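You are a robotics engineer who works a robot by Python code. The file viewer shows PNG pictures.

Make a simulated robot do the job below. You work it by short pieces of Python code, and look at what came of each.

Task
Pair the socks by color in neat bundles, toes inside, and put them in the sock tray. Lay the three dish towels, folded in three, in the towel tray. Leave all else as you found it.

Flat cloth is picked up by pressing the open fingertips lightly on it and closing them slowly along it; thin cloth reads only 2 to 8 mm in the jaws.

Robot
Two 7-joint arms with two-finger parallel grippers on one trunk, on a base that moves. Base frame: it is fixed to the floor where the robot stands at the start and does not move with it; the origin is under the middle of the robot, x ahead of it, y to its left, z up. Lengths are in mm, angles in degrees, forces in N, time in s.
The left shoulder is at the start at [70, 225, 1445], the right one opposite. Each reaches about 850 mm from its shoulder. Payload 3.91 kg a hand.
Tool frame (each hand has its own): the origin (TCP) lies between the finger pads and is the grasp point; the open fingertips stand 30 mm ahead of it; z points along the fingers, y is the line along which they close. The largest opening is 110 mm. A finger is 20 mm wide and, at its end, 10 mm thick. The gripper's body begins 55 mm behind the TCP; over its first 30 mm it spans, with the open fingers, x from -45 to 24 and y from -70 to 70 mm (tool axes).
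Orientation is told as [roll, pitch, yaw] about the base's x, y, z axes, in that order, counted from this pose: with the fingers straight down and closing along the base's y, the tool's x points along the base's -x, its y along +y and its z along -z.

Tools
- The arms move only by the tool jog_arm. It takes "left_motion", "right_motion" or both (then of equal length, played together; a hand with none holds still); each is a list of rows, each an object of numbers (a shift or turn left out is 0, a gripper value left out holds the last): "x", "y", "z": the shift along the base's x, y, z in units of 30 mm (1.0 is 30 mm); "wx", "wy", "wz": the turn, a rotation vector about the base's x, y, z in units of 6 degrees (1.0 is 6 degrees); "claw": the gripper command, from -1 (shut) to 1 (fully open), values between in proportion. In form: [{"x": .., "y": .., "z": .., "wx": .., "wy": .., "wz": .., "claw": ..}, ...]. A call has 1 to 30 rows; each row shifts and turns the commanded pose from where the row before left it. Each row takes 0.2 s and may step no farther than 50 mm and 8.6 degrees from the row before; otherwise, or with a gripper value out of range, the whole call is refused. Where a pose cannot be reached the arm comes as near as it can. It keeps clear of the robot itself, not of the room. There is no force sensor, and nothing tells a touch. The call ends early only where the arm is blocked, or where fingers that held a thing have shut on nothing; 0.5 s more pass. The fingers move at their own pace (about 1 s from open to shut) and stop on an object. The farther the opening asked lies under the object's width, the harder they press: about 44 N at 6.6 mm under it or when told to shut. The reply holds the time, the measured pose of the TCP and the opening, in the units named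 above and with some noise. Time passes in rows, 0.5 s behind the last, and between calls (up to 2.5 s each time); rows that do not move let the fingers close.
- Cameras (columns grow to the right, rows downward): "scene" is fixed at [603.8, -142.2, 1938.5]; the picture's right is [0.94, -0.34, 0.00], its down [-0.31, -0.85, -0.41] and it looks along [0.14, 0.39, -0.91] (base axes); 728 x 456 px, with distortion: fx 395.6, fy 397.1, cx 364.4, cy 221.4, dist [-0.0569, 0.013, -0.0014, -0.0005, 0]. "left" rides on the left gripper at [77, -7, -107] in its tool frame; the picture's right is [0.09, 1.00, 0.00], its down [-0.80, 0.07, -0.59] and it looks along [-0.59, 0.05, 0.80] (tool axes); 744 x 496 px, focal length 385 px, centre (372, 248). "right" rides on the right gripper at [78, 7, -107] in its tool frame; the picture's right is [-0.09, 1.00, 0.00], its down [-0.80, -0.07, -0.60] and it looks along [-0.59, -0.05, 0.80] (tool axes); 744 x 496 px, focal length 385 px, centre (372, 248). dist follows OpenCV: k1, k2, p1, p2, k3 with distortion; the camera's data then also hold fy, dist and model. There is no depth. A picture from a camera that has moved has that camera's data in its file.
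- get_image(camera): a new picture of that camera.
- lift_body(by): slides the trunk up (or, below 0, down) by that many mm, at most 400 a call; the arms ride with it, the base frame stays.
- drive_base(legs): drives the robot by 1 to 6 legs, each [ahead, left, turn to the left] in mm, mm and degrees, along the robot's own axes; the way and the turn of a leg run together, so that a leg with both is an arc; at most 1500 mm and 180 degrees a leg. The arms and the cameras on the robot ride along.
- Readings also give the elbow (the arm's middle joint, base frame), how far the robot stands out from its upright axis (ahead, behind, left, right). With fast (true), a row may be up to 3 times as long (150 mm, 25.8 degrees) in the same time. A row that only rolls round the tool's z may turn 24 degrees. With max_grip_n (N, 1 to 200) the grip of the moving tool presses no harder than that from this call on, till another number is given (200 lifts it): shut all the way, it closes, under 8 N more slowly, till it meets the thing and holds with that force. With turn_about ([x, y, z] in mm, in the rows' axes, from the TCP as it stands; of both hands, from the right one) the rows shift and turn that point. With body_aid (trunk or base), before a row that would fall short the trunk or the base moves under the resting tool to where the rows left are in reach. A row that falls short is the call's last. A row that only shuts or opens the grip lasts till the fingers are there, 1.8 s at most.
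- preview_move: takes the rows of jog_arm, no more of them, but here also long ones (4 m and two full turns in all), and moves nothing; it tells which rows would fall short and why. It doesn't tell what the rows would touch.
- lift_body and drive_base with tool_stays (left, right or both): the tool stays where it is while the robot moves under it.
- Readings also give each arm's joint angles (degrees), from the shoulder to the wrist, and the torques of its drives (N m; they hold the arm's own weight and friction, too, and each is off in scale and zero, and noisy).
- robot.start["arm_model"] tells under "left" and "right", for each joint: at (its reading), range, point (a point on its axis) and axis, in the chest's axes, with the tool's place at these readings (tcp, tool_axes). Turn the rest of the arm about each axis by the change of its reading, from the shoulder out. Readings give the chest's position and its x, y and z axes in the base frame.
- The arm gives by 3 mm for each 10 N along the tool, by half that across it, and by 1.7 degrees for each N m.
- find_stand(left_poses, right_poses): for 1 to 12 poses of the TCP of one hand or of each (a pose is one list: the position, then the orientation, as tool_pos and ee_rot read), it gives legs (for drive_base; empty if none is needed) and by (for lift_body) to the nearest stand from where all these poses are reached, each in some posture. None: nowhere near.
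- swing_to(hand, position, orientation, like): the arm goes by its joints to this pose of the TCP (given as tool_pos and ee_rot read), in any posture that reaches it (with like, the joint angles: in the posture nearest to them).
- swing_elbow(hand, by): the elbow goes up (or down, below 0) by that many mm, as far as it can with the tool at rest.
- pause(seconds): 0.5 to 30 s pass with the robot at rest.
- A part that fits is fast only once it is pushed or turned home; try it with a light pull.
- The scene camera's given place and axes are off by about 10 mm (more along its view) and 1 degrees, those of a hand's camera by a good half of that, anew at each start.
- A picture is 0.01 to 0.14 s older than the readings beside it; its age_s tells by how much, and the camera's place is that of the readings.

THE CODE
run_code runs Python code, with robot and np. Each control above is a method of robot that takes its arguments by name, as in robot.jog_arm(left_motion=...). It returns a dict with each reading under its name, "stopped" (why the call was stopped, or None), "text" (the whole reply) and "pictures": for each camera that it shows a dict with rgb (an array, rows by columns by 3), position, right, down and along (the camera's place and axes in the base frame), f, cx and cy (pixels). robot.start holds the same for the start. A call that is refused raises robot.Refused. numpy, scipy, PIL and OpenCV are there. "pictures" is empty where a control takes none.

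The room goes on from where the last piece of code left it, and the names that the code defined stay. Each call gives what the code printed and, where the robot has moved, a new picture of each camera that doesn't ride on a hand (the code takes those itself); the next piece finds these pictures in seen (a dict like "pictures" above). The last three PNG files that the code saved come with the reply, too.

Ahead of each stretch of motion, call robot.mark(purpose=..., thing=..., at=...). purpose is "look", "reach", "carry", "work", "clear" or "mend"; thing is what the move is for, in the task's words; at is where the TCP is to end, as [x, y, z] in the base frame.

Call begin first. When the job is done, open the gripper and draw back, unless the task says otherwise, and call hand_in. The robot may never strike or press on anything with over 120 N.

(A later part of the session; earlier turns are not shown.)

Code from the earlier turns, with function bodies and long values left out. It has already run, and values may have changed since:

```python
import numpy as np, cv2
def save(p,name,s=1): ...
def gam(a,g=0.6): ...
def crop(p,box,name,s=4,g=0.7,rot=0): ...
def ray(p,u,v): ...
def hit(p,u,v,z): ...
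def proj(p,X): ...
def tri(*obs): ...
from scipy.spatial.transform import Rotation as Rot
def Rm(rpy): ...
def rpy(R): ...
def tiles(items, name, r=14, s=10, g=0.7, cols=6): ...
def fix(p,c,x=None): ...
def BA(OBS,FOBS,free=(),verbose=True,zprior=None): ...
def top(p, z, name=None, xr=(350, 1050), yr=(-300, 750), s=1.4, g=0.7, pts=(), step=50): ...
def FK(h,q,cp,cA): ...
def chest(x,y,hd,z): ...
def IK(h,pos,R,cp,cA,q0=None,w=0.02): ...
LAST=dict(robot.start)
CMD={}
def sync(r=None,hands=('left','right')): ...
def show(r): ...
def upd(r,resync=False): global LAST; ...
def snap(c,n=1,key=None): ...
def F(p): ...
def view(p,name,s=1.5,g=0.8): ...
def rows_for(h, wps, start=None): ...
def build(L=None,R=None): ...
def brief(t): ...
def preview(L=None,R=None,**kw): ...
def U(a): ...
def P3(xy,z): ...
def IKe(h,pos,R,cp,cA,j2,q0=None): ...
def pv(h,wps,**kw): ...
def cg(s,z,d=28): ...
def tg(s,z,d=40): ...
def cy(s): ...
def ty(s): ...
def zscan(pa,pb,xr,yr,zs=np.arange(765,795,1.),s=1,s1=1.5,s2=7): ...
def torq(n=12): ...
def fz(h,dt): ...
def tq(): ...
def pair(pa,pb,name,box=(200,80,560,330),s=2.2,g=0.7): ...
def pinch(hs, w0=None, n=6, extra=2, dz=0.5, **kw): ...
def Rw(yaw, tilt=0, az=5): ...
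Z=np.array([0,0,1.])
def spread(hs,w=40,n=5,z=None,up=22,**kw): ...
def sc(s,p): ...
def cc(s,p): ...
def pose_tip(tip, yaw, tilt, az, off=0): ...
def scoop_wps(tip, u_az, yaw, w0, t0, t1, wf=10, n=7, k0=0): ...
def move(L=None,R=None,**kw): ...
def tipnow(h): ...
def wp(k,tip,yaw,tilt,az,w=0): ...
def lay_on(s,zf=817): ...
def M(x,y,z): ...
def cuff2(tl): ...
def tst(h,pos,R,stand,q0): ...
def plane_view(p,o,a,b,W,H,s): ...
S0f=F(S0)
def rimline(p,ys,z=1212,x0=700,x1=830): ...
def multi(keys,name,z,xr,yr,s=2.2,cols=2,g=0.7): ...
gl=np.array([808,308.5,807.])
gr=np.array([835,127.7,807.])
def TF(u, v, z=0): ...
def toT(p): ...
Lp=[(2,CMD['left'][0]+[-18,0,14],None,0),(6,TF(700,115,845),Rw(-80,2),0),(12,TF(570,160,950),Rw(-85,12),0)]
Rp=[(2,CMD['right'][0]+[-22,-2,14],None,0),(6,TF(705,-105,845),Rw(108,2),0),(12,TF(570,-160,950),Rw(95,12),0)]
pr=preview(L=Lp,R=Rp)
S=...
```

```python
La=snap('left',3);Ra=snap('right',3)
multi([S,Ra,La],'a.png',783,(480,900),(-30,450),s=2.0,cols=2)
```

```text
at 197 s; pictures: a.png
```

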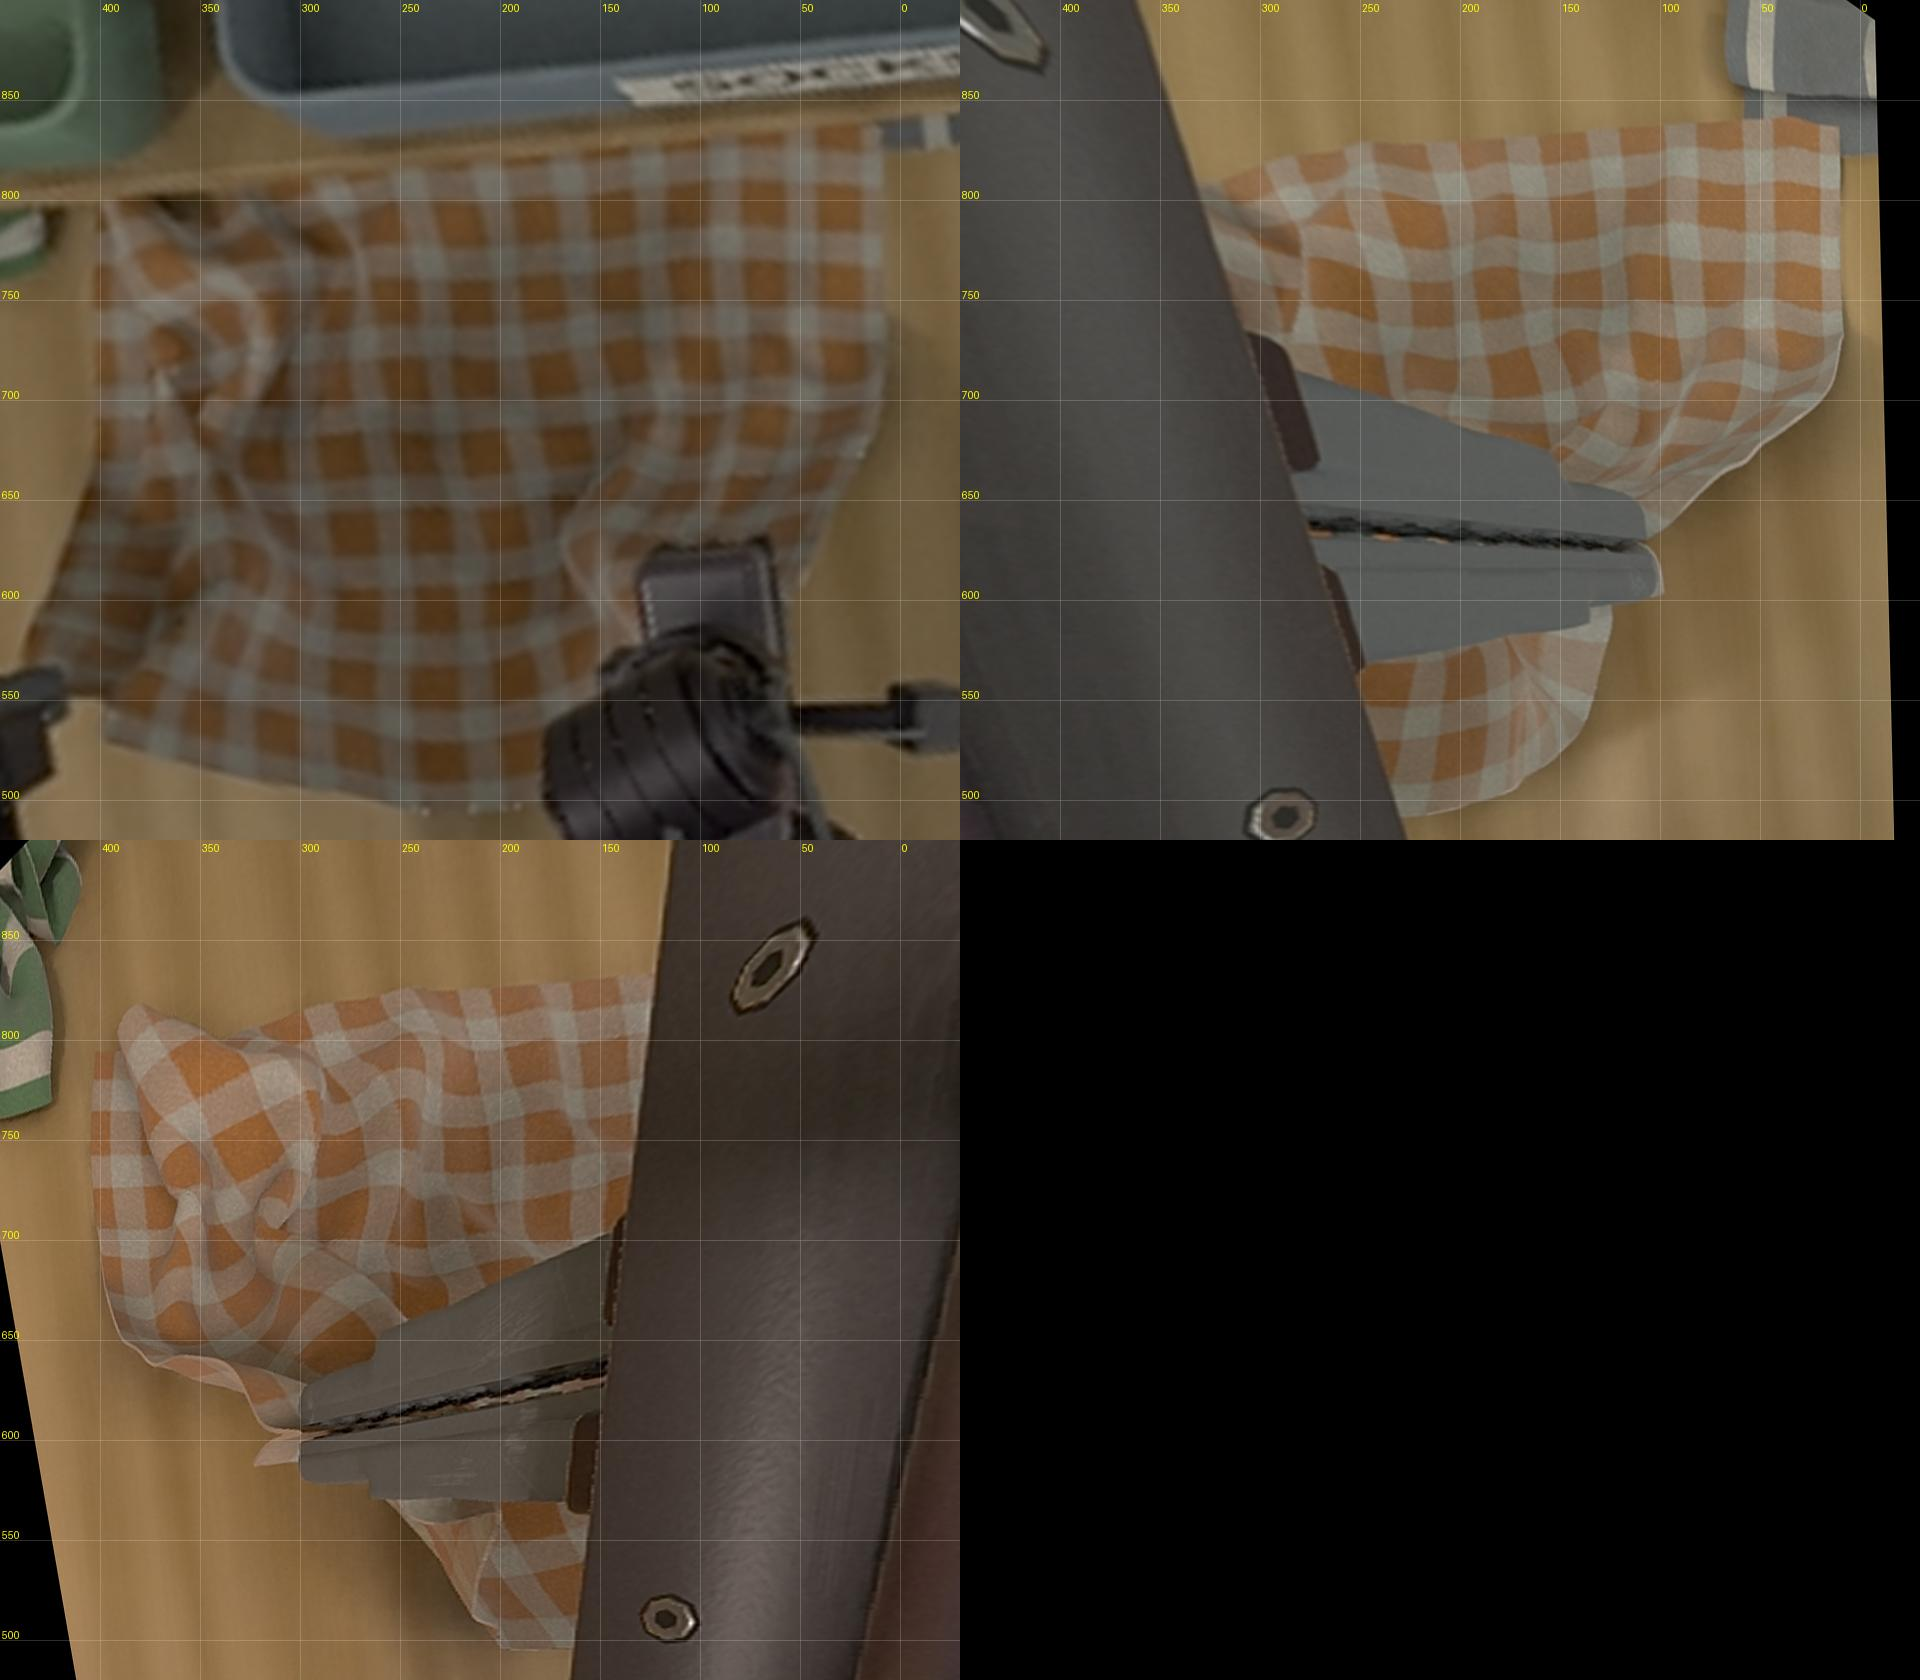

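```python
Lp=[(7,TF(520,208,950),Rw(-85,15),0)];Rp=[(7,TF(520,-208,950),Rw(95,15),0)]
pr=preview(L=Lp,R=Rp)
if 'every row' in pr['text']:
    move(L=Lp,R=Rp)
    La=snap('left',3);Ra=snap('right',3);S=snap('scene',4);multi([S,Ra,La],'a.png',783,(400,880),(-80,500),s=1.6,cols=2);crop(S,(200,130,450,400),'c.png',4)
```

```text
left rows 7 max step 13.1 mm 0.5 deg
right rows 7 max step 12.0 mm 0.5 deg
preview: every row is in reach
left rows 7 max step 13.1 mm 0.5 deg
right rows 7 max step 12.0 mm 0.5 deg
t 199.2 stopped None base [209.7, 159.3, 5.1] chest [209.9, 159.9, 1331.3]
  left [499.7, 407.3, 950.2] [14.9, 0.2, -84.8] w 2.3 err [-1.1  0.2  0.2] q [-35.6, -5.6, 6.1, 138.4, -23.5, -87.4, -74.8] elb [103.0, 349.0, 1077.0]
  right [538.4, -6.5, 950.6] [-14.8, 0.3, 95.0] w 2.0 err [-0.8  0.6  0.6] q [-35.1, 7.3, -5.3, 138.3, -8.7, -88.0, -72.2] elb [147.0, -108.0, 1076.0]
at 199 s; pictures: scene, a.png, c.png
```

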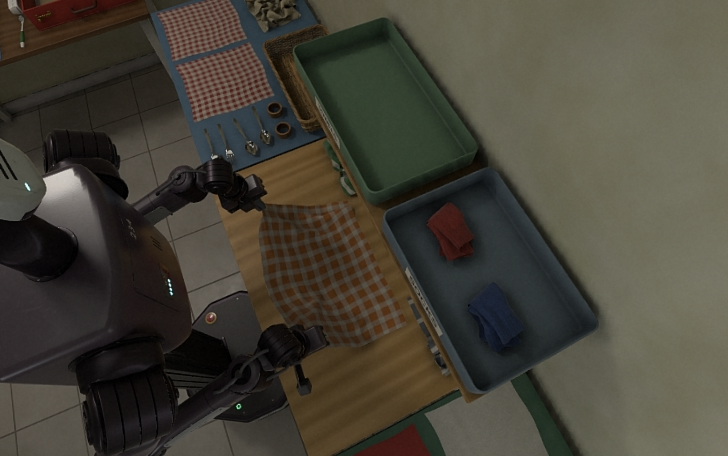

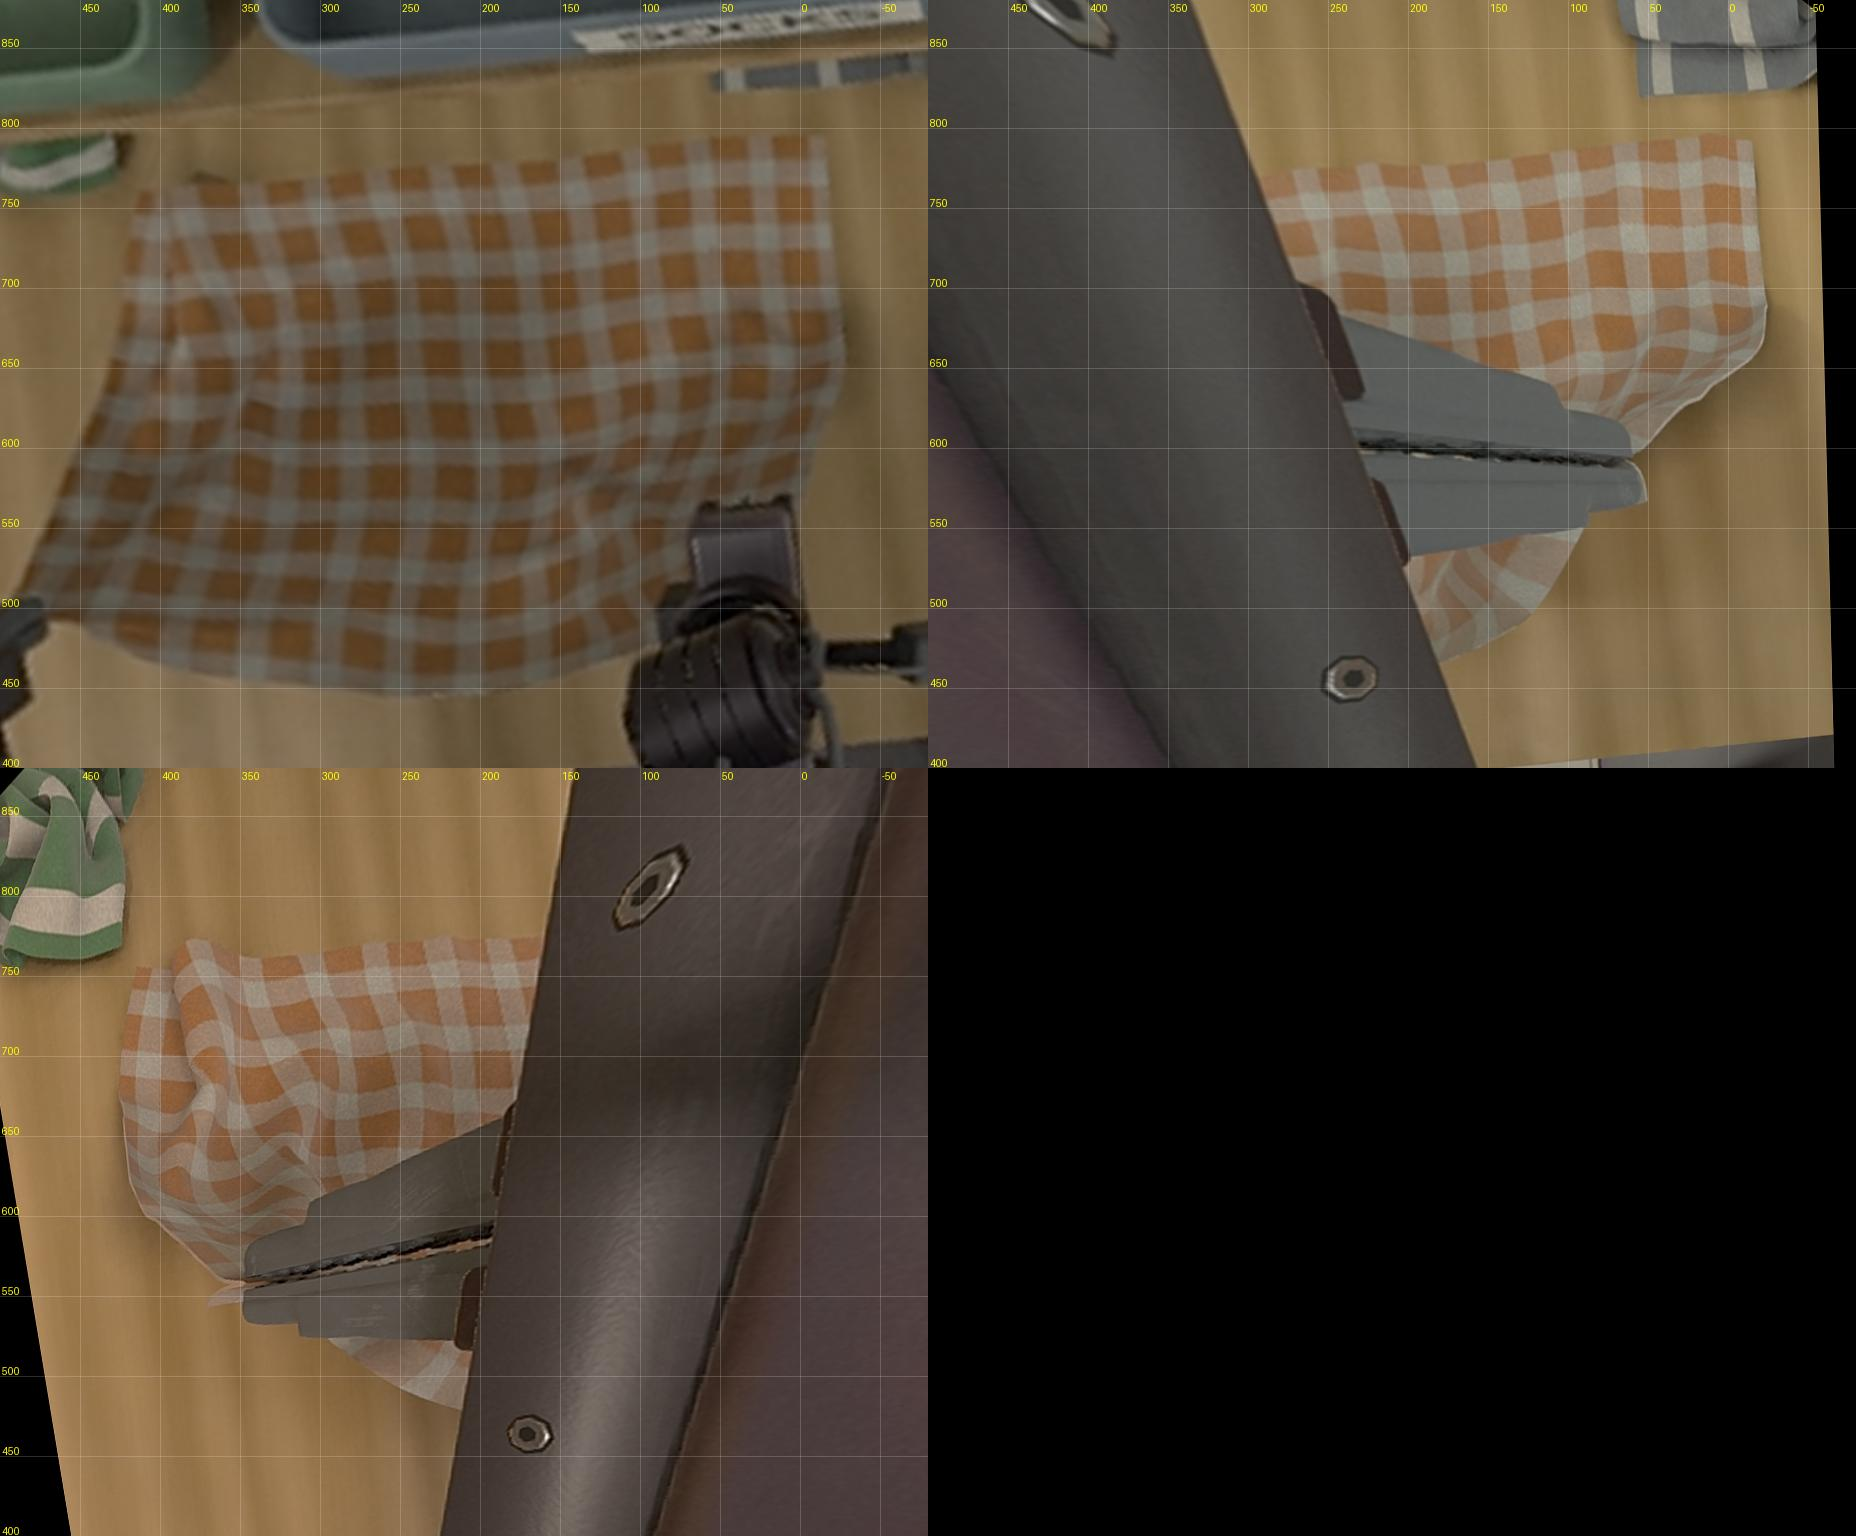

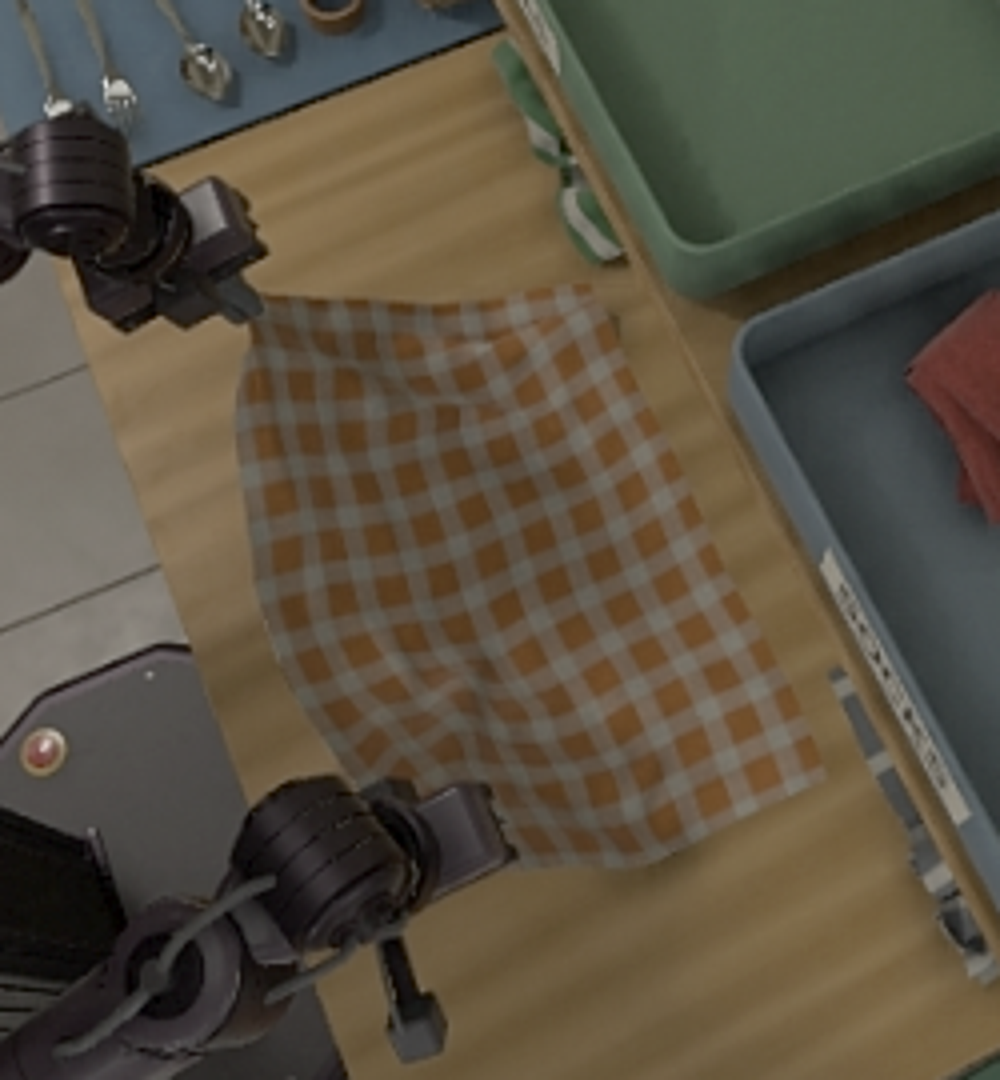

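```python
for z in(200,250,300): print(z,[(round(float(np.hypot(*hit(S0f,u,v,z)[:2]))),round(float(np.degrees(np.arctan2(*hit(S0f,u,v,z)[1::-1]))))) for u,v in((150,376),(175,352),(205,343),(240,349),(262,366),(276,400),(272,430))])
robot.mark(purpose='work',thing='lay the orange dish towel flat',at=list(TF(437,200,814)))
Lp=[(4,TF(490,212,925),Rw(-85,10),0),(9,TF(448,199,850),Rw(-85,3),0),(12,TF(437,196,814),Rw(-85,0),0)]
Rp=[(4,TF(490,-240,925),Rw(95,10),0),(9,TF(448,-263,850),Rw(95,3),0),(12,TF(437,-268,814),Rw(95,0),0)]
pr=preview(L=Lp,R=Rp)
if 'every row' in pr['text']:
    move(L=Lp,R=Rp)
    La=snap('left',3);Ra=snap('right',3);S=snap('scene',4);multi([S,Ra,La],'a.png',783,(360,840),(-130,450),s=1.6,cols=2)
```

```text
200 [(275, 133), (272, 105), (263, 78), (266, 44), (277, 19), (289, -11), (286, -33)]
250 [(252, 131), (256, 102), (256, 74), (269, 41), (284, 17), (298, -11), (295, -32)]
300 [(230, 128), (241, 98), (250, 69), (272, 38), (292, 15), (308, -11), (304, -31)]
left rows 12 max step 19.5 mm 1.5 deg
right rows 12 max step 19.7 mm 1.5 deg
preview: every row is in reach
left rows 12 max step 19.5 mm 1.5 deg
right rows 12 max step 19.7 mm 1.5 deg
t 202.6 stopped None base [209.7, 159.3, 5.1] chest [208.9, 160.2, 1331.2]
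  left [416.5, 395.6, 814.5] [0.2, -0.2, -84.7] w 2.0 err [-2.4  0.4  0.5] q [-42.1, 4.6, 1.3, 120.7, -21.1, -77.6, -67.1] elb [71.1, 398.0, 1096.0]
  right [461.6, -66.2, 814.3] [-0.1, -0.2, 95.0] w 2.0 err [-0.2  0.7  0.3] q [-41.6, -4.7, 8.4, 120.6, -11.4, -78.4, -88.0] elb [113.0, -53.0, 1095.0]
at 203 s; pictures: scene, a.png
```

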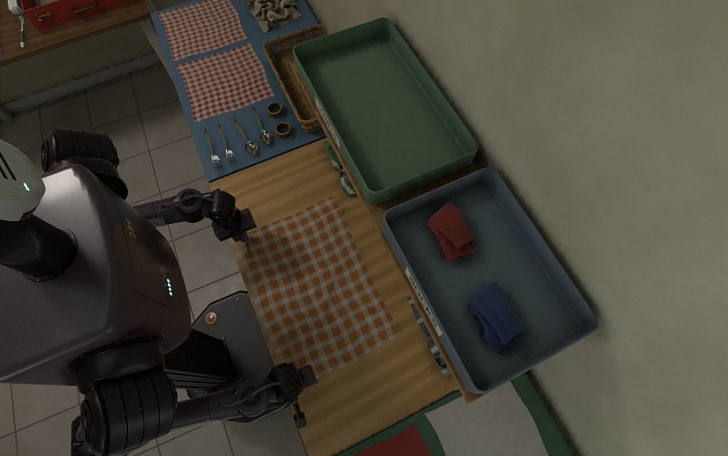

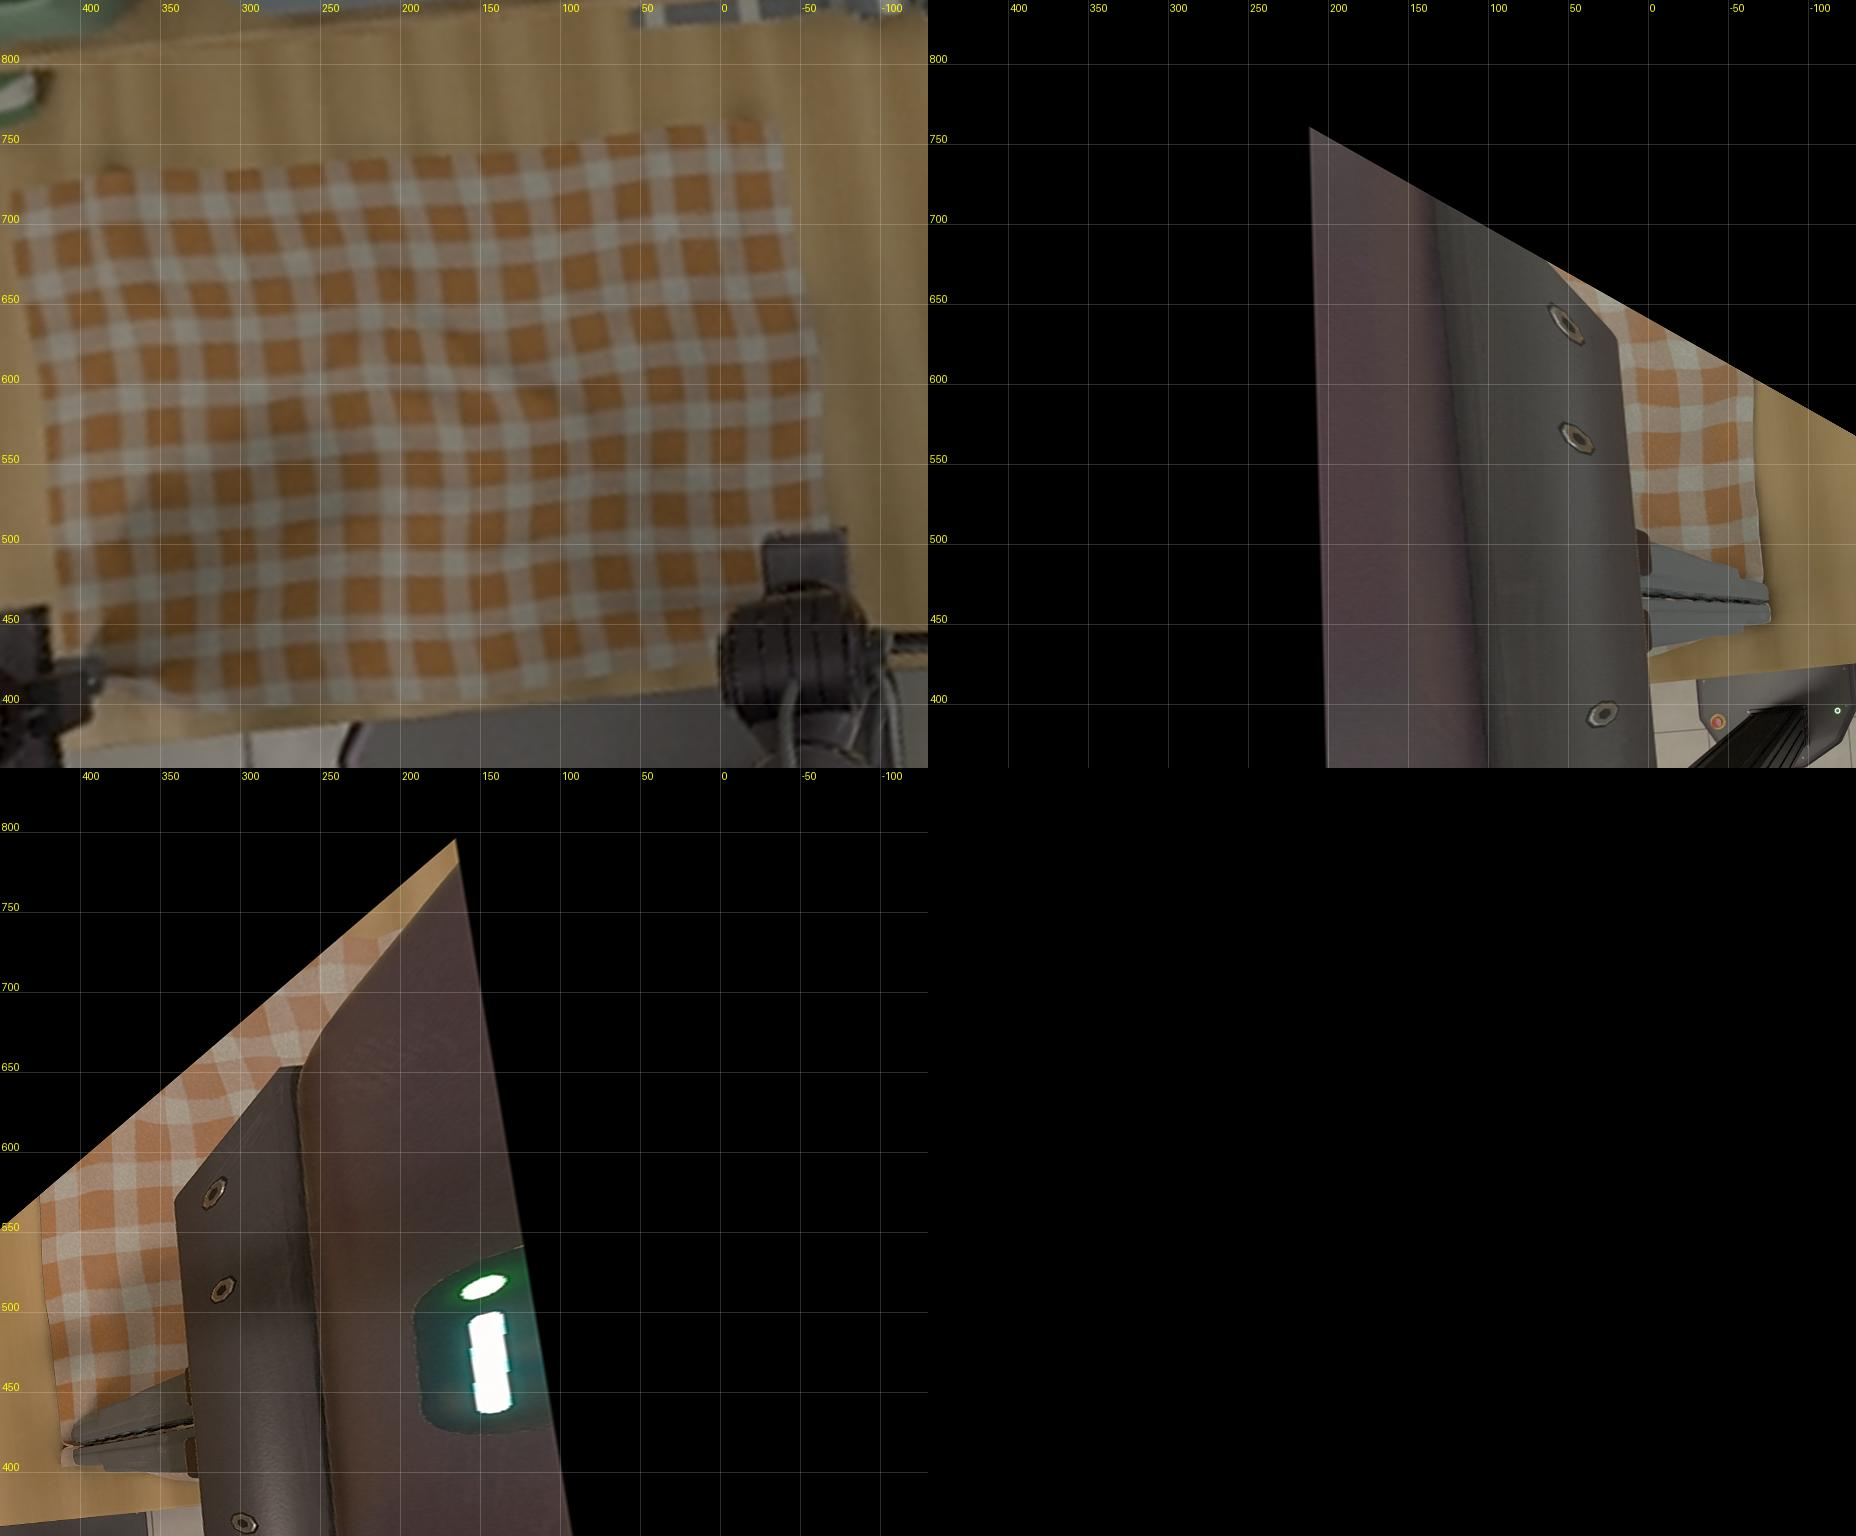

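```python
def eqv(stand,wps):
    # the same poses relative to the robot, had it stood at `stand`
    b=LAST['robot x, y, heading'];dR=Rot.from_euler('z',b[2]-stand[2],degrees=True).as_matrix();out=[]
    for k,p,R,w in wps:
        p2=None if p is None else dR@(np.array(p,float)-[stand[0],stand[1],0])+[b[0],b[1],0]
        R2=None if R is None else dR@(Rm(R) if np.ndim(R)==1 else R)
        out.append((k,p2,R2,w))
    return out
far=np.array([721,285,0.]);near=np.array([412,252,0.])
for stand in[(160,250,5),(160,290,-3),(150,330,-12)]:
    Lp=[(2,CMD['left'][0]+40*Z,None,30),(14,far+[-40,10,850],Rw(-174),30),(16,far+810*Z,None,30)]
    Rp=[(2,CMD['right'][0]+40*Z,None,30),(14,near+[0,-10,850],Rw(6),30),(16,near+810*Z,None,30)]
    print(stand);preview(L=Lp[:1]+eqv(stand,Lp[1:]),R=Rp[:1]+eqv(stand,Rp[1:]))
```

```text
(160, 250, 5)
left rows 16 max step 41.0 mm 11.0 deg
right rows 16 max step 25.7 mm 11.0 deg
preview: every row is in reach
(160, 290, -3)
left rows 16 max step 38.6 mm 10.0 deg
right rows 16 max step 25.2 mm 10.0 deg
preview: every row is in reach
(150, 330, -12)
left rows 16 max step 36.8 mm 8.9 deg
right rows 16 max step 26.0 mm 8.9 deg
preview: every row is in reach
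at 203 s; pictures: scene
```

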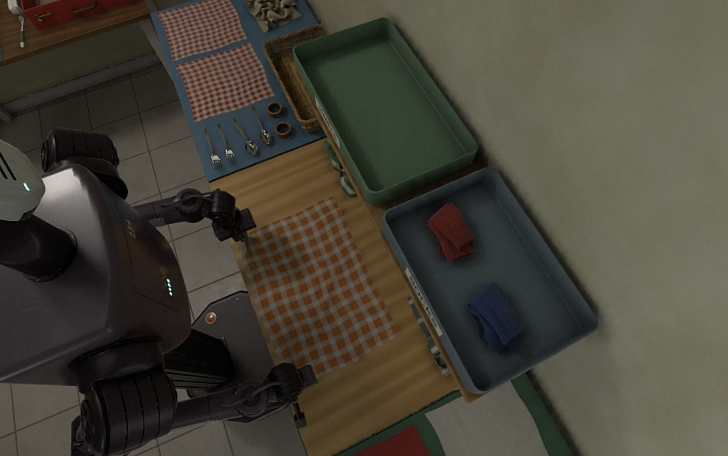

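```python
robot.mark(purpose='clear',thing='orange dish towel',at=list(TF(425,196,860)))
spread({'left':-12*U(5.3),'right':-12*U(5.3)},w=32,n=4,z=811.5,up=40)
La=snap('left',3);Ra=snap('right',3);S=snap('scene',5);multi([S,Ra,La],'a.png',782,(350,800),(-120,480),s=1.6,cols=2)
stand=(165,288,5)
Lp=[(14,far+[-40,10,850],Rw(-174),30),(16,far+810*Z,None,30)];Rp=[(14,near+[0,-10,850],Rw(6),30),(16,near+810*Z,None,30)]
pr=preview(L=eqv(stand,Lp),R=eqv(stand,Rp))
```

```text
t 205.0 stopped None base [209.7, 159.3, 5.1] chest [208.7, 160.0, 1331.2]
  left [405.8, 394.2, 852.0] [0.2, -0.2, -84.7] w 31.6 err [-1.1  0.1  0.5] q [-46.0, 0.6, 3.8, 128.6, -23.7, -81.8, -68.6] elb [56.0, 376.0, 1109.0]
  right [448.9, -67.8, 851.6] [0.0, -0.1, 95.1] w 31.9 err [-0.9  0.2  0.1] q [-45.6, -7.7, 9.9, 128.5, -13.6, -82.2, -88.9] elb [97.0, -39.0, 1109.0]
left rows 16 max step 33.7 mm 8.9 deg
right rows 16 max step 22.5 mm 8.9 deg
preview: left hand would fall short: row 12, 13, 14, 15, 16 (row 12: the arm would meet the robot's body; short by 17.0 mm and 3.0 degrees; the last pose is in reach with the trunk moved by -100.0 mm; with body_aid the robot looks for a place from which the rows are in reach)
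at 205 s; pictures: scene, a.png
```

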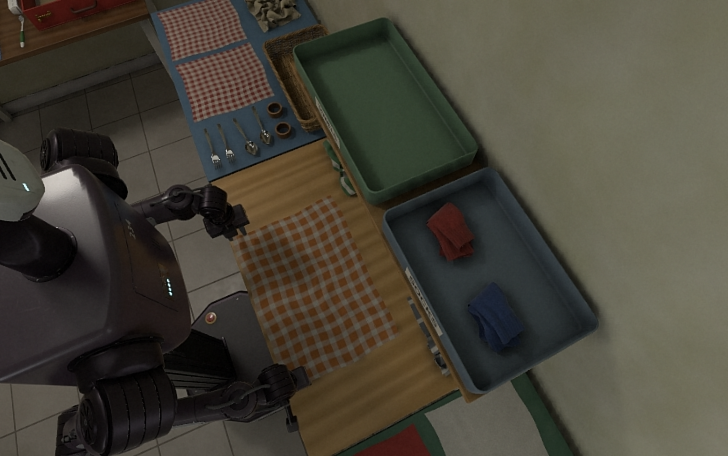

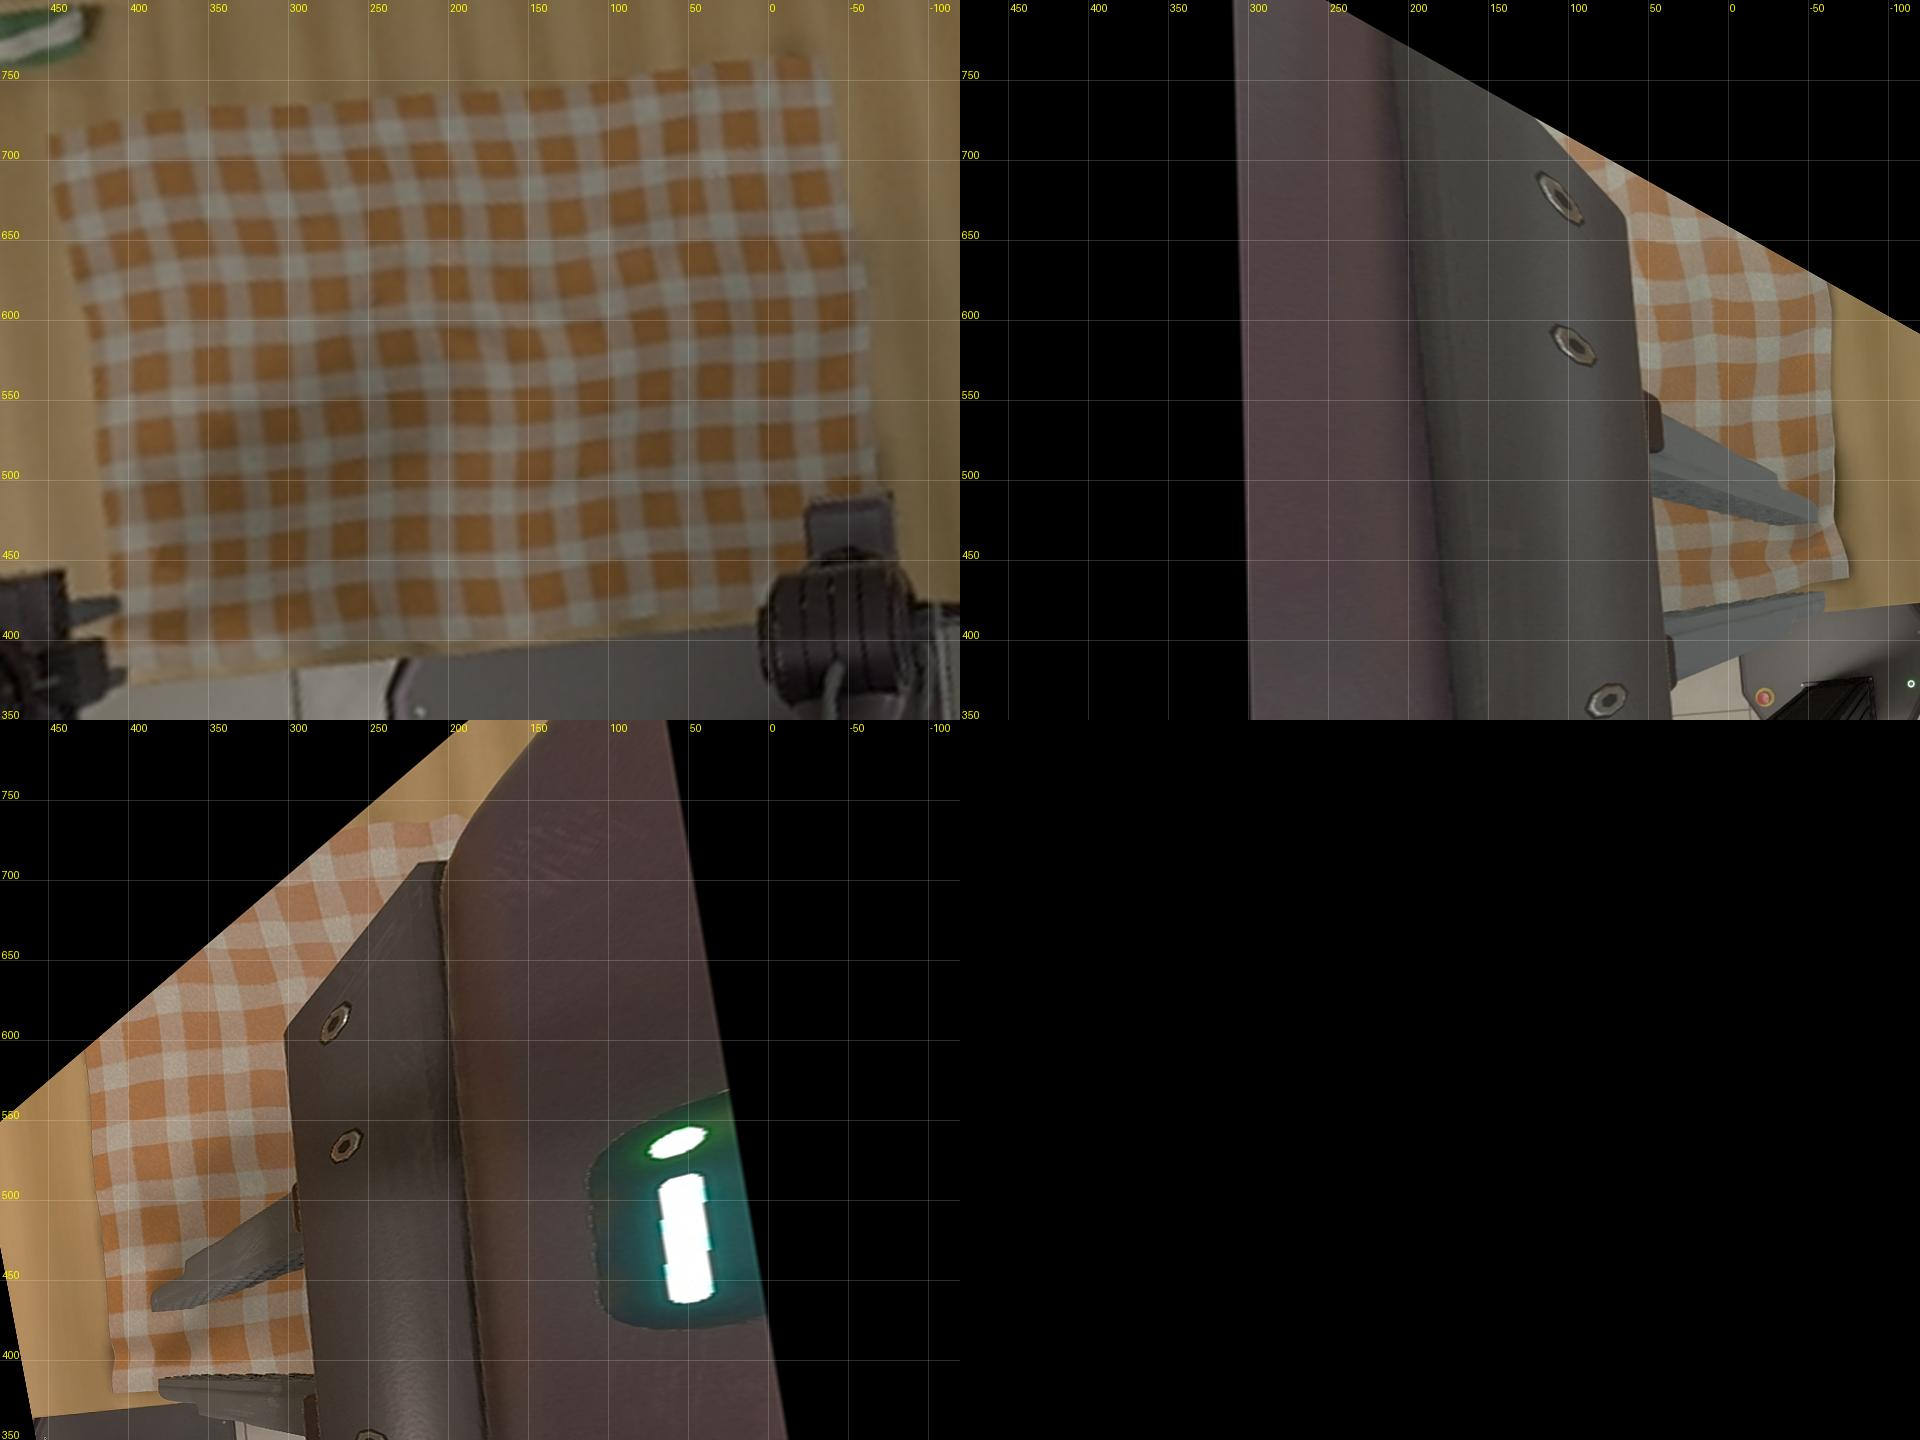

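```python
far=np.array([720,290.5,0.]);near=np.array([409,255,0.])
robot.mark(purpose='reach',thing='orange dish towel',at=list(far+810*Z))
r=upd(robot.drive_base(legs=[[-42,95,0]]),True)
Lp=[(8,(570,385,865),Rw(-133,3),30),(15,far+[-4,0,838],Rw(-173.5),30)];Rp=[(8,(420,150,858),Rw(48,3),30),(15,near+[0,0,838],Rw(6.5),30)]
pr=preview(L=Lp,R=Rp)
if 'every row' in pr['text']:
    move(L=Lp,R=Rp)
    La=snap('left',3);Ra=snap('right',3);pair(La,Ra,'a.png',box=(0,0,744,340),s=1.25)
    top(F(La),781,'b.png',xr=(640,780),yr=(130,470),s=3,pts=[far]);top(F(Ra),781,'c.png',xr=(360,500),yr=(90,430),s=3,pts=[near])
```

```text
t 206.7 stopped None base [155.5, 248.4, 5.3] chest [157.0, 252.6, 1331.3]
  left [354.4, 486.2, 851.1] [0.2, -0.3, -84.7] w 31.6 err [0. 0. 0.] q [-46.0, 0.7, 3.7, 128.5, -23.7, -81.7, -68.5] elb [5.0, 468.0, 1109.0]
  right [397.5, 24.4, 852.1] [-0.1, 0.0, 95.1] w 31.9 err [0. 0. 0.] q [-45.6, -7.7, 9.9, 128.5, -13.5, -82.2, -88.9] elb [46.0, 52.0, 1109.0]
left rows 15 max step 35.2 mm 7.1 deg
right rows 15 max step 18.8 mm 7.0 deg
preview: every row is in reach
left rows 15 max step 35.2 mm 7.1 deg
right rows 15 max step 18.8 mm 7.0 deg
t 210.8 stopped None base [155.5, 248.4, 5.3] chest [161.4, 251.0, 1331.3]
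  left [716.7, 290.5, 838.1] [-0.1, -0.1, -173.3] w 31.6 err [0.7 0.  0.1] q [39.6, -10.1, -24.9, 39.8, -39.2, -76.8, -114.6] elb [413.0, 439.0, 1117.0]
  right [409.6, 253.7, 837.5] [0.0, -0.1, 6.5] w 31.9 err [ 0.6 -1.3 -0.5] q [-9.3, 16.7, -57.7, 110.1, 35.7, -91.1, 22.3] elb [217.0, -40.0, 1041.0]
at 211 s; pictures: scene, a.png, b.png, c.png
```

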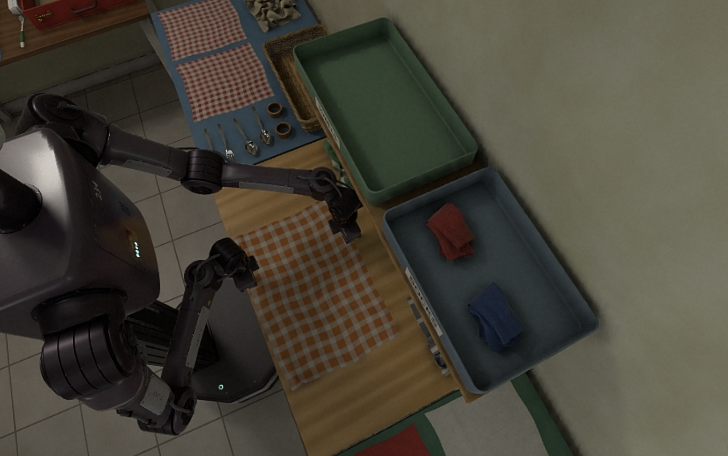

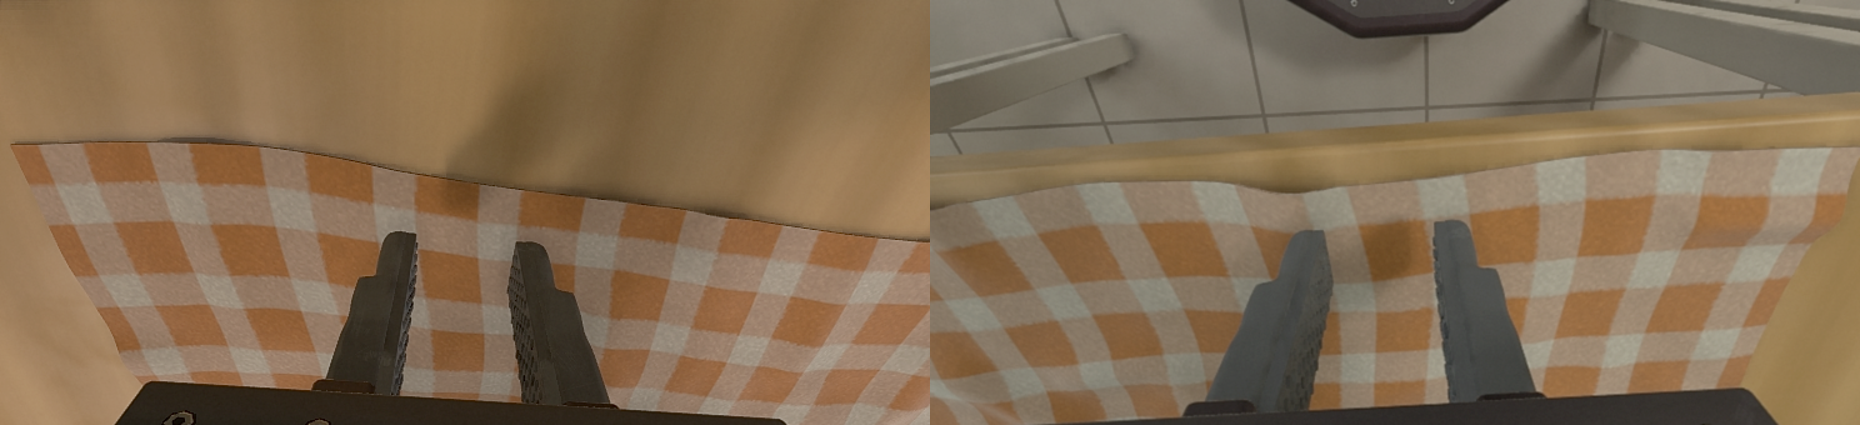

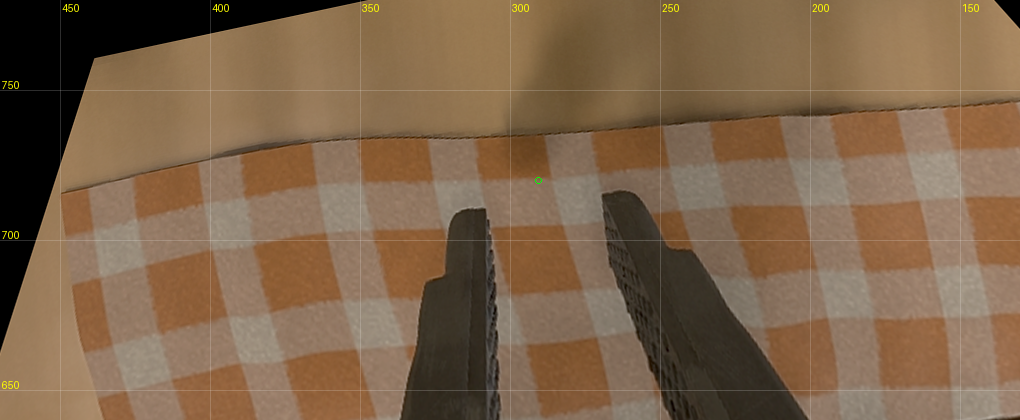

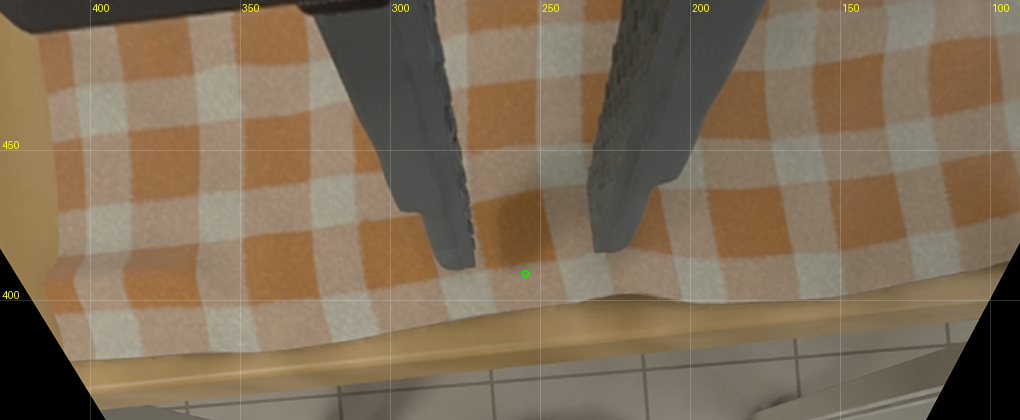

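```python
near=np.array([411,250.5,0.]);far=np.array([720.5,290.5,0])
sync()
move(L=[(2,far+818*Z,Rw(-172.6),30),(4,far+808.3*Z,None,30)],R=[(2,near+818*Z,Rw(7.4),30),(4,near+808.3*Z,None,30)])
pinch({'left':[0,0],'right':[0,0]},n=5,dz=0.5)
if LAST['stopped']: sync()
pair(snap('left',2),snap('right',2),'a.png',box=(160,40,600,330),s=1.9)
def bar(k,c,ang,d,tilt,az=5.3,w=0):
    # both fingertips on a line through c at azimuth ang (from the right hand to the left one), d apart
    c=np.array(c,float);e=np.r_[U(ang),0]*d/2
    return wp(k,c+e,ang-180,tilt,az,w),wp(k,c-e,ang,tilt,az,w)
def bars(*a):
    l=[bar(*x) for x in a];return dict(L=[x[0] for x in l],R=[x[1] for x in l])
DD=312
w=bars((3,(563,274,815),13,DD,4),(8,(556,295,895),38,DD,14),(13,(556,305,960),68,DD,22),(18,TF(570,115,1005),95.3,DD,28))
pr=preview(**w)
```

```text
left rows 4 max step 10.7 mm 0.4 deg
right rows 4 max step 10.4 mm 0.5 deg
t 212.4 stopped None base [155.4, 248.4, 5.3] chest [159.6, 250.7, 1331.4]
  left [721.0, 289.3, 811.3] [0.1, 0.5, -172.9] w 27.5 err [ 0.5 -1.2  3. ] q [42.9, -11.2, -28.5, 30.1, -33.2, -69.2, -118.1] elb [424.0, 433.0, 1129.0]
  right [411.4, 251.4, 811.3] [0.1, 0.1, 7.4] w 29.0 err [0.4 0.9 3. ] q [-12.5, 13.7, -53.2, 105.5, 33.8, -86.5, 18.5] elb [200.0, -27.0, 1041.0]
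t 216.0 stopped None base [155.5, 248.4, 5.3] chest [160.2, 251.1, 1331.4]
  left [721.5, 289.3, 811.4] [-0.2, 0.3, -172.9] w 2.3 err [ 1.  -1.2  2.6] q [43.3, -11.5, -28.5, 29.5, -33.1, -69.3, -118.1] elb [425.0, 432.0, 1131.0]
  right [411.6, 251.3, 811.3] [0.2, -0.2, 7.5] w 2.0 err [0.6 0.8 2.5] q [-12.6, 14.0, -53.4, 105.7, 33.8, -86.1, 18.6] elb [200.0, -28.0, 1041.0]
left rows 18 max step 26.7 mm 6.6 deg
right rows 18 max step 21.0 mm 6.6 deg
preview: every row is in reach
at 216 s; pictures: scene, a.png
```

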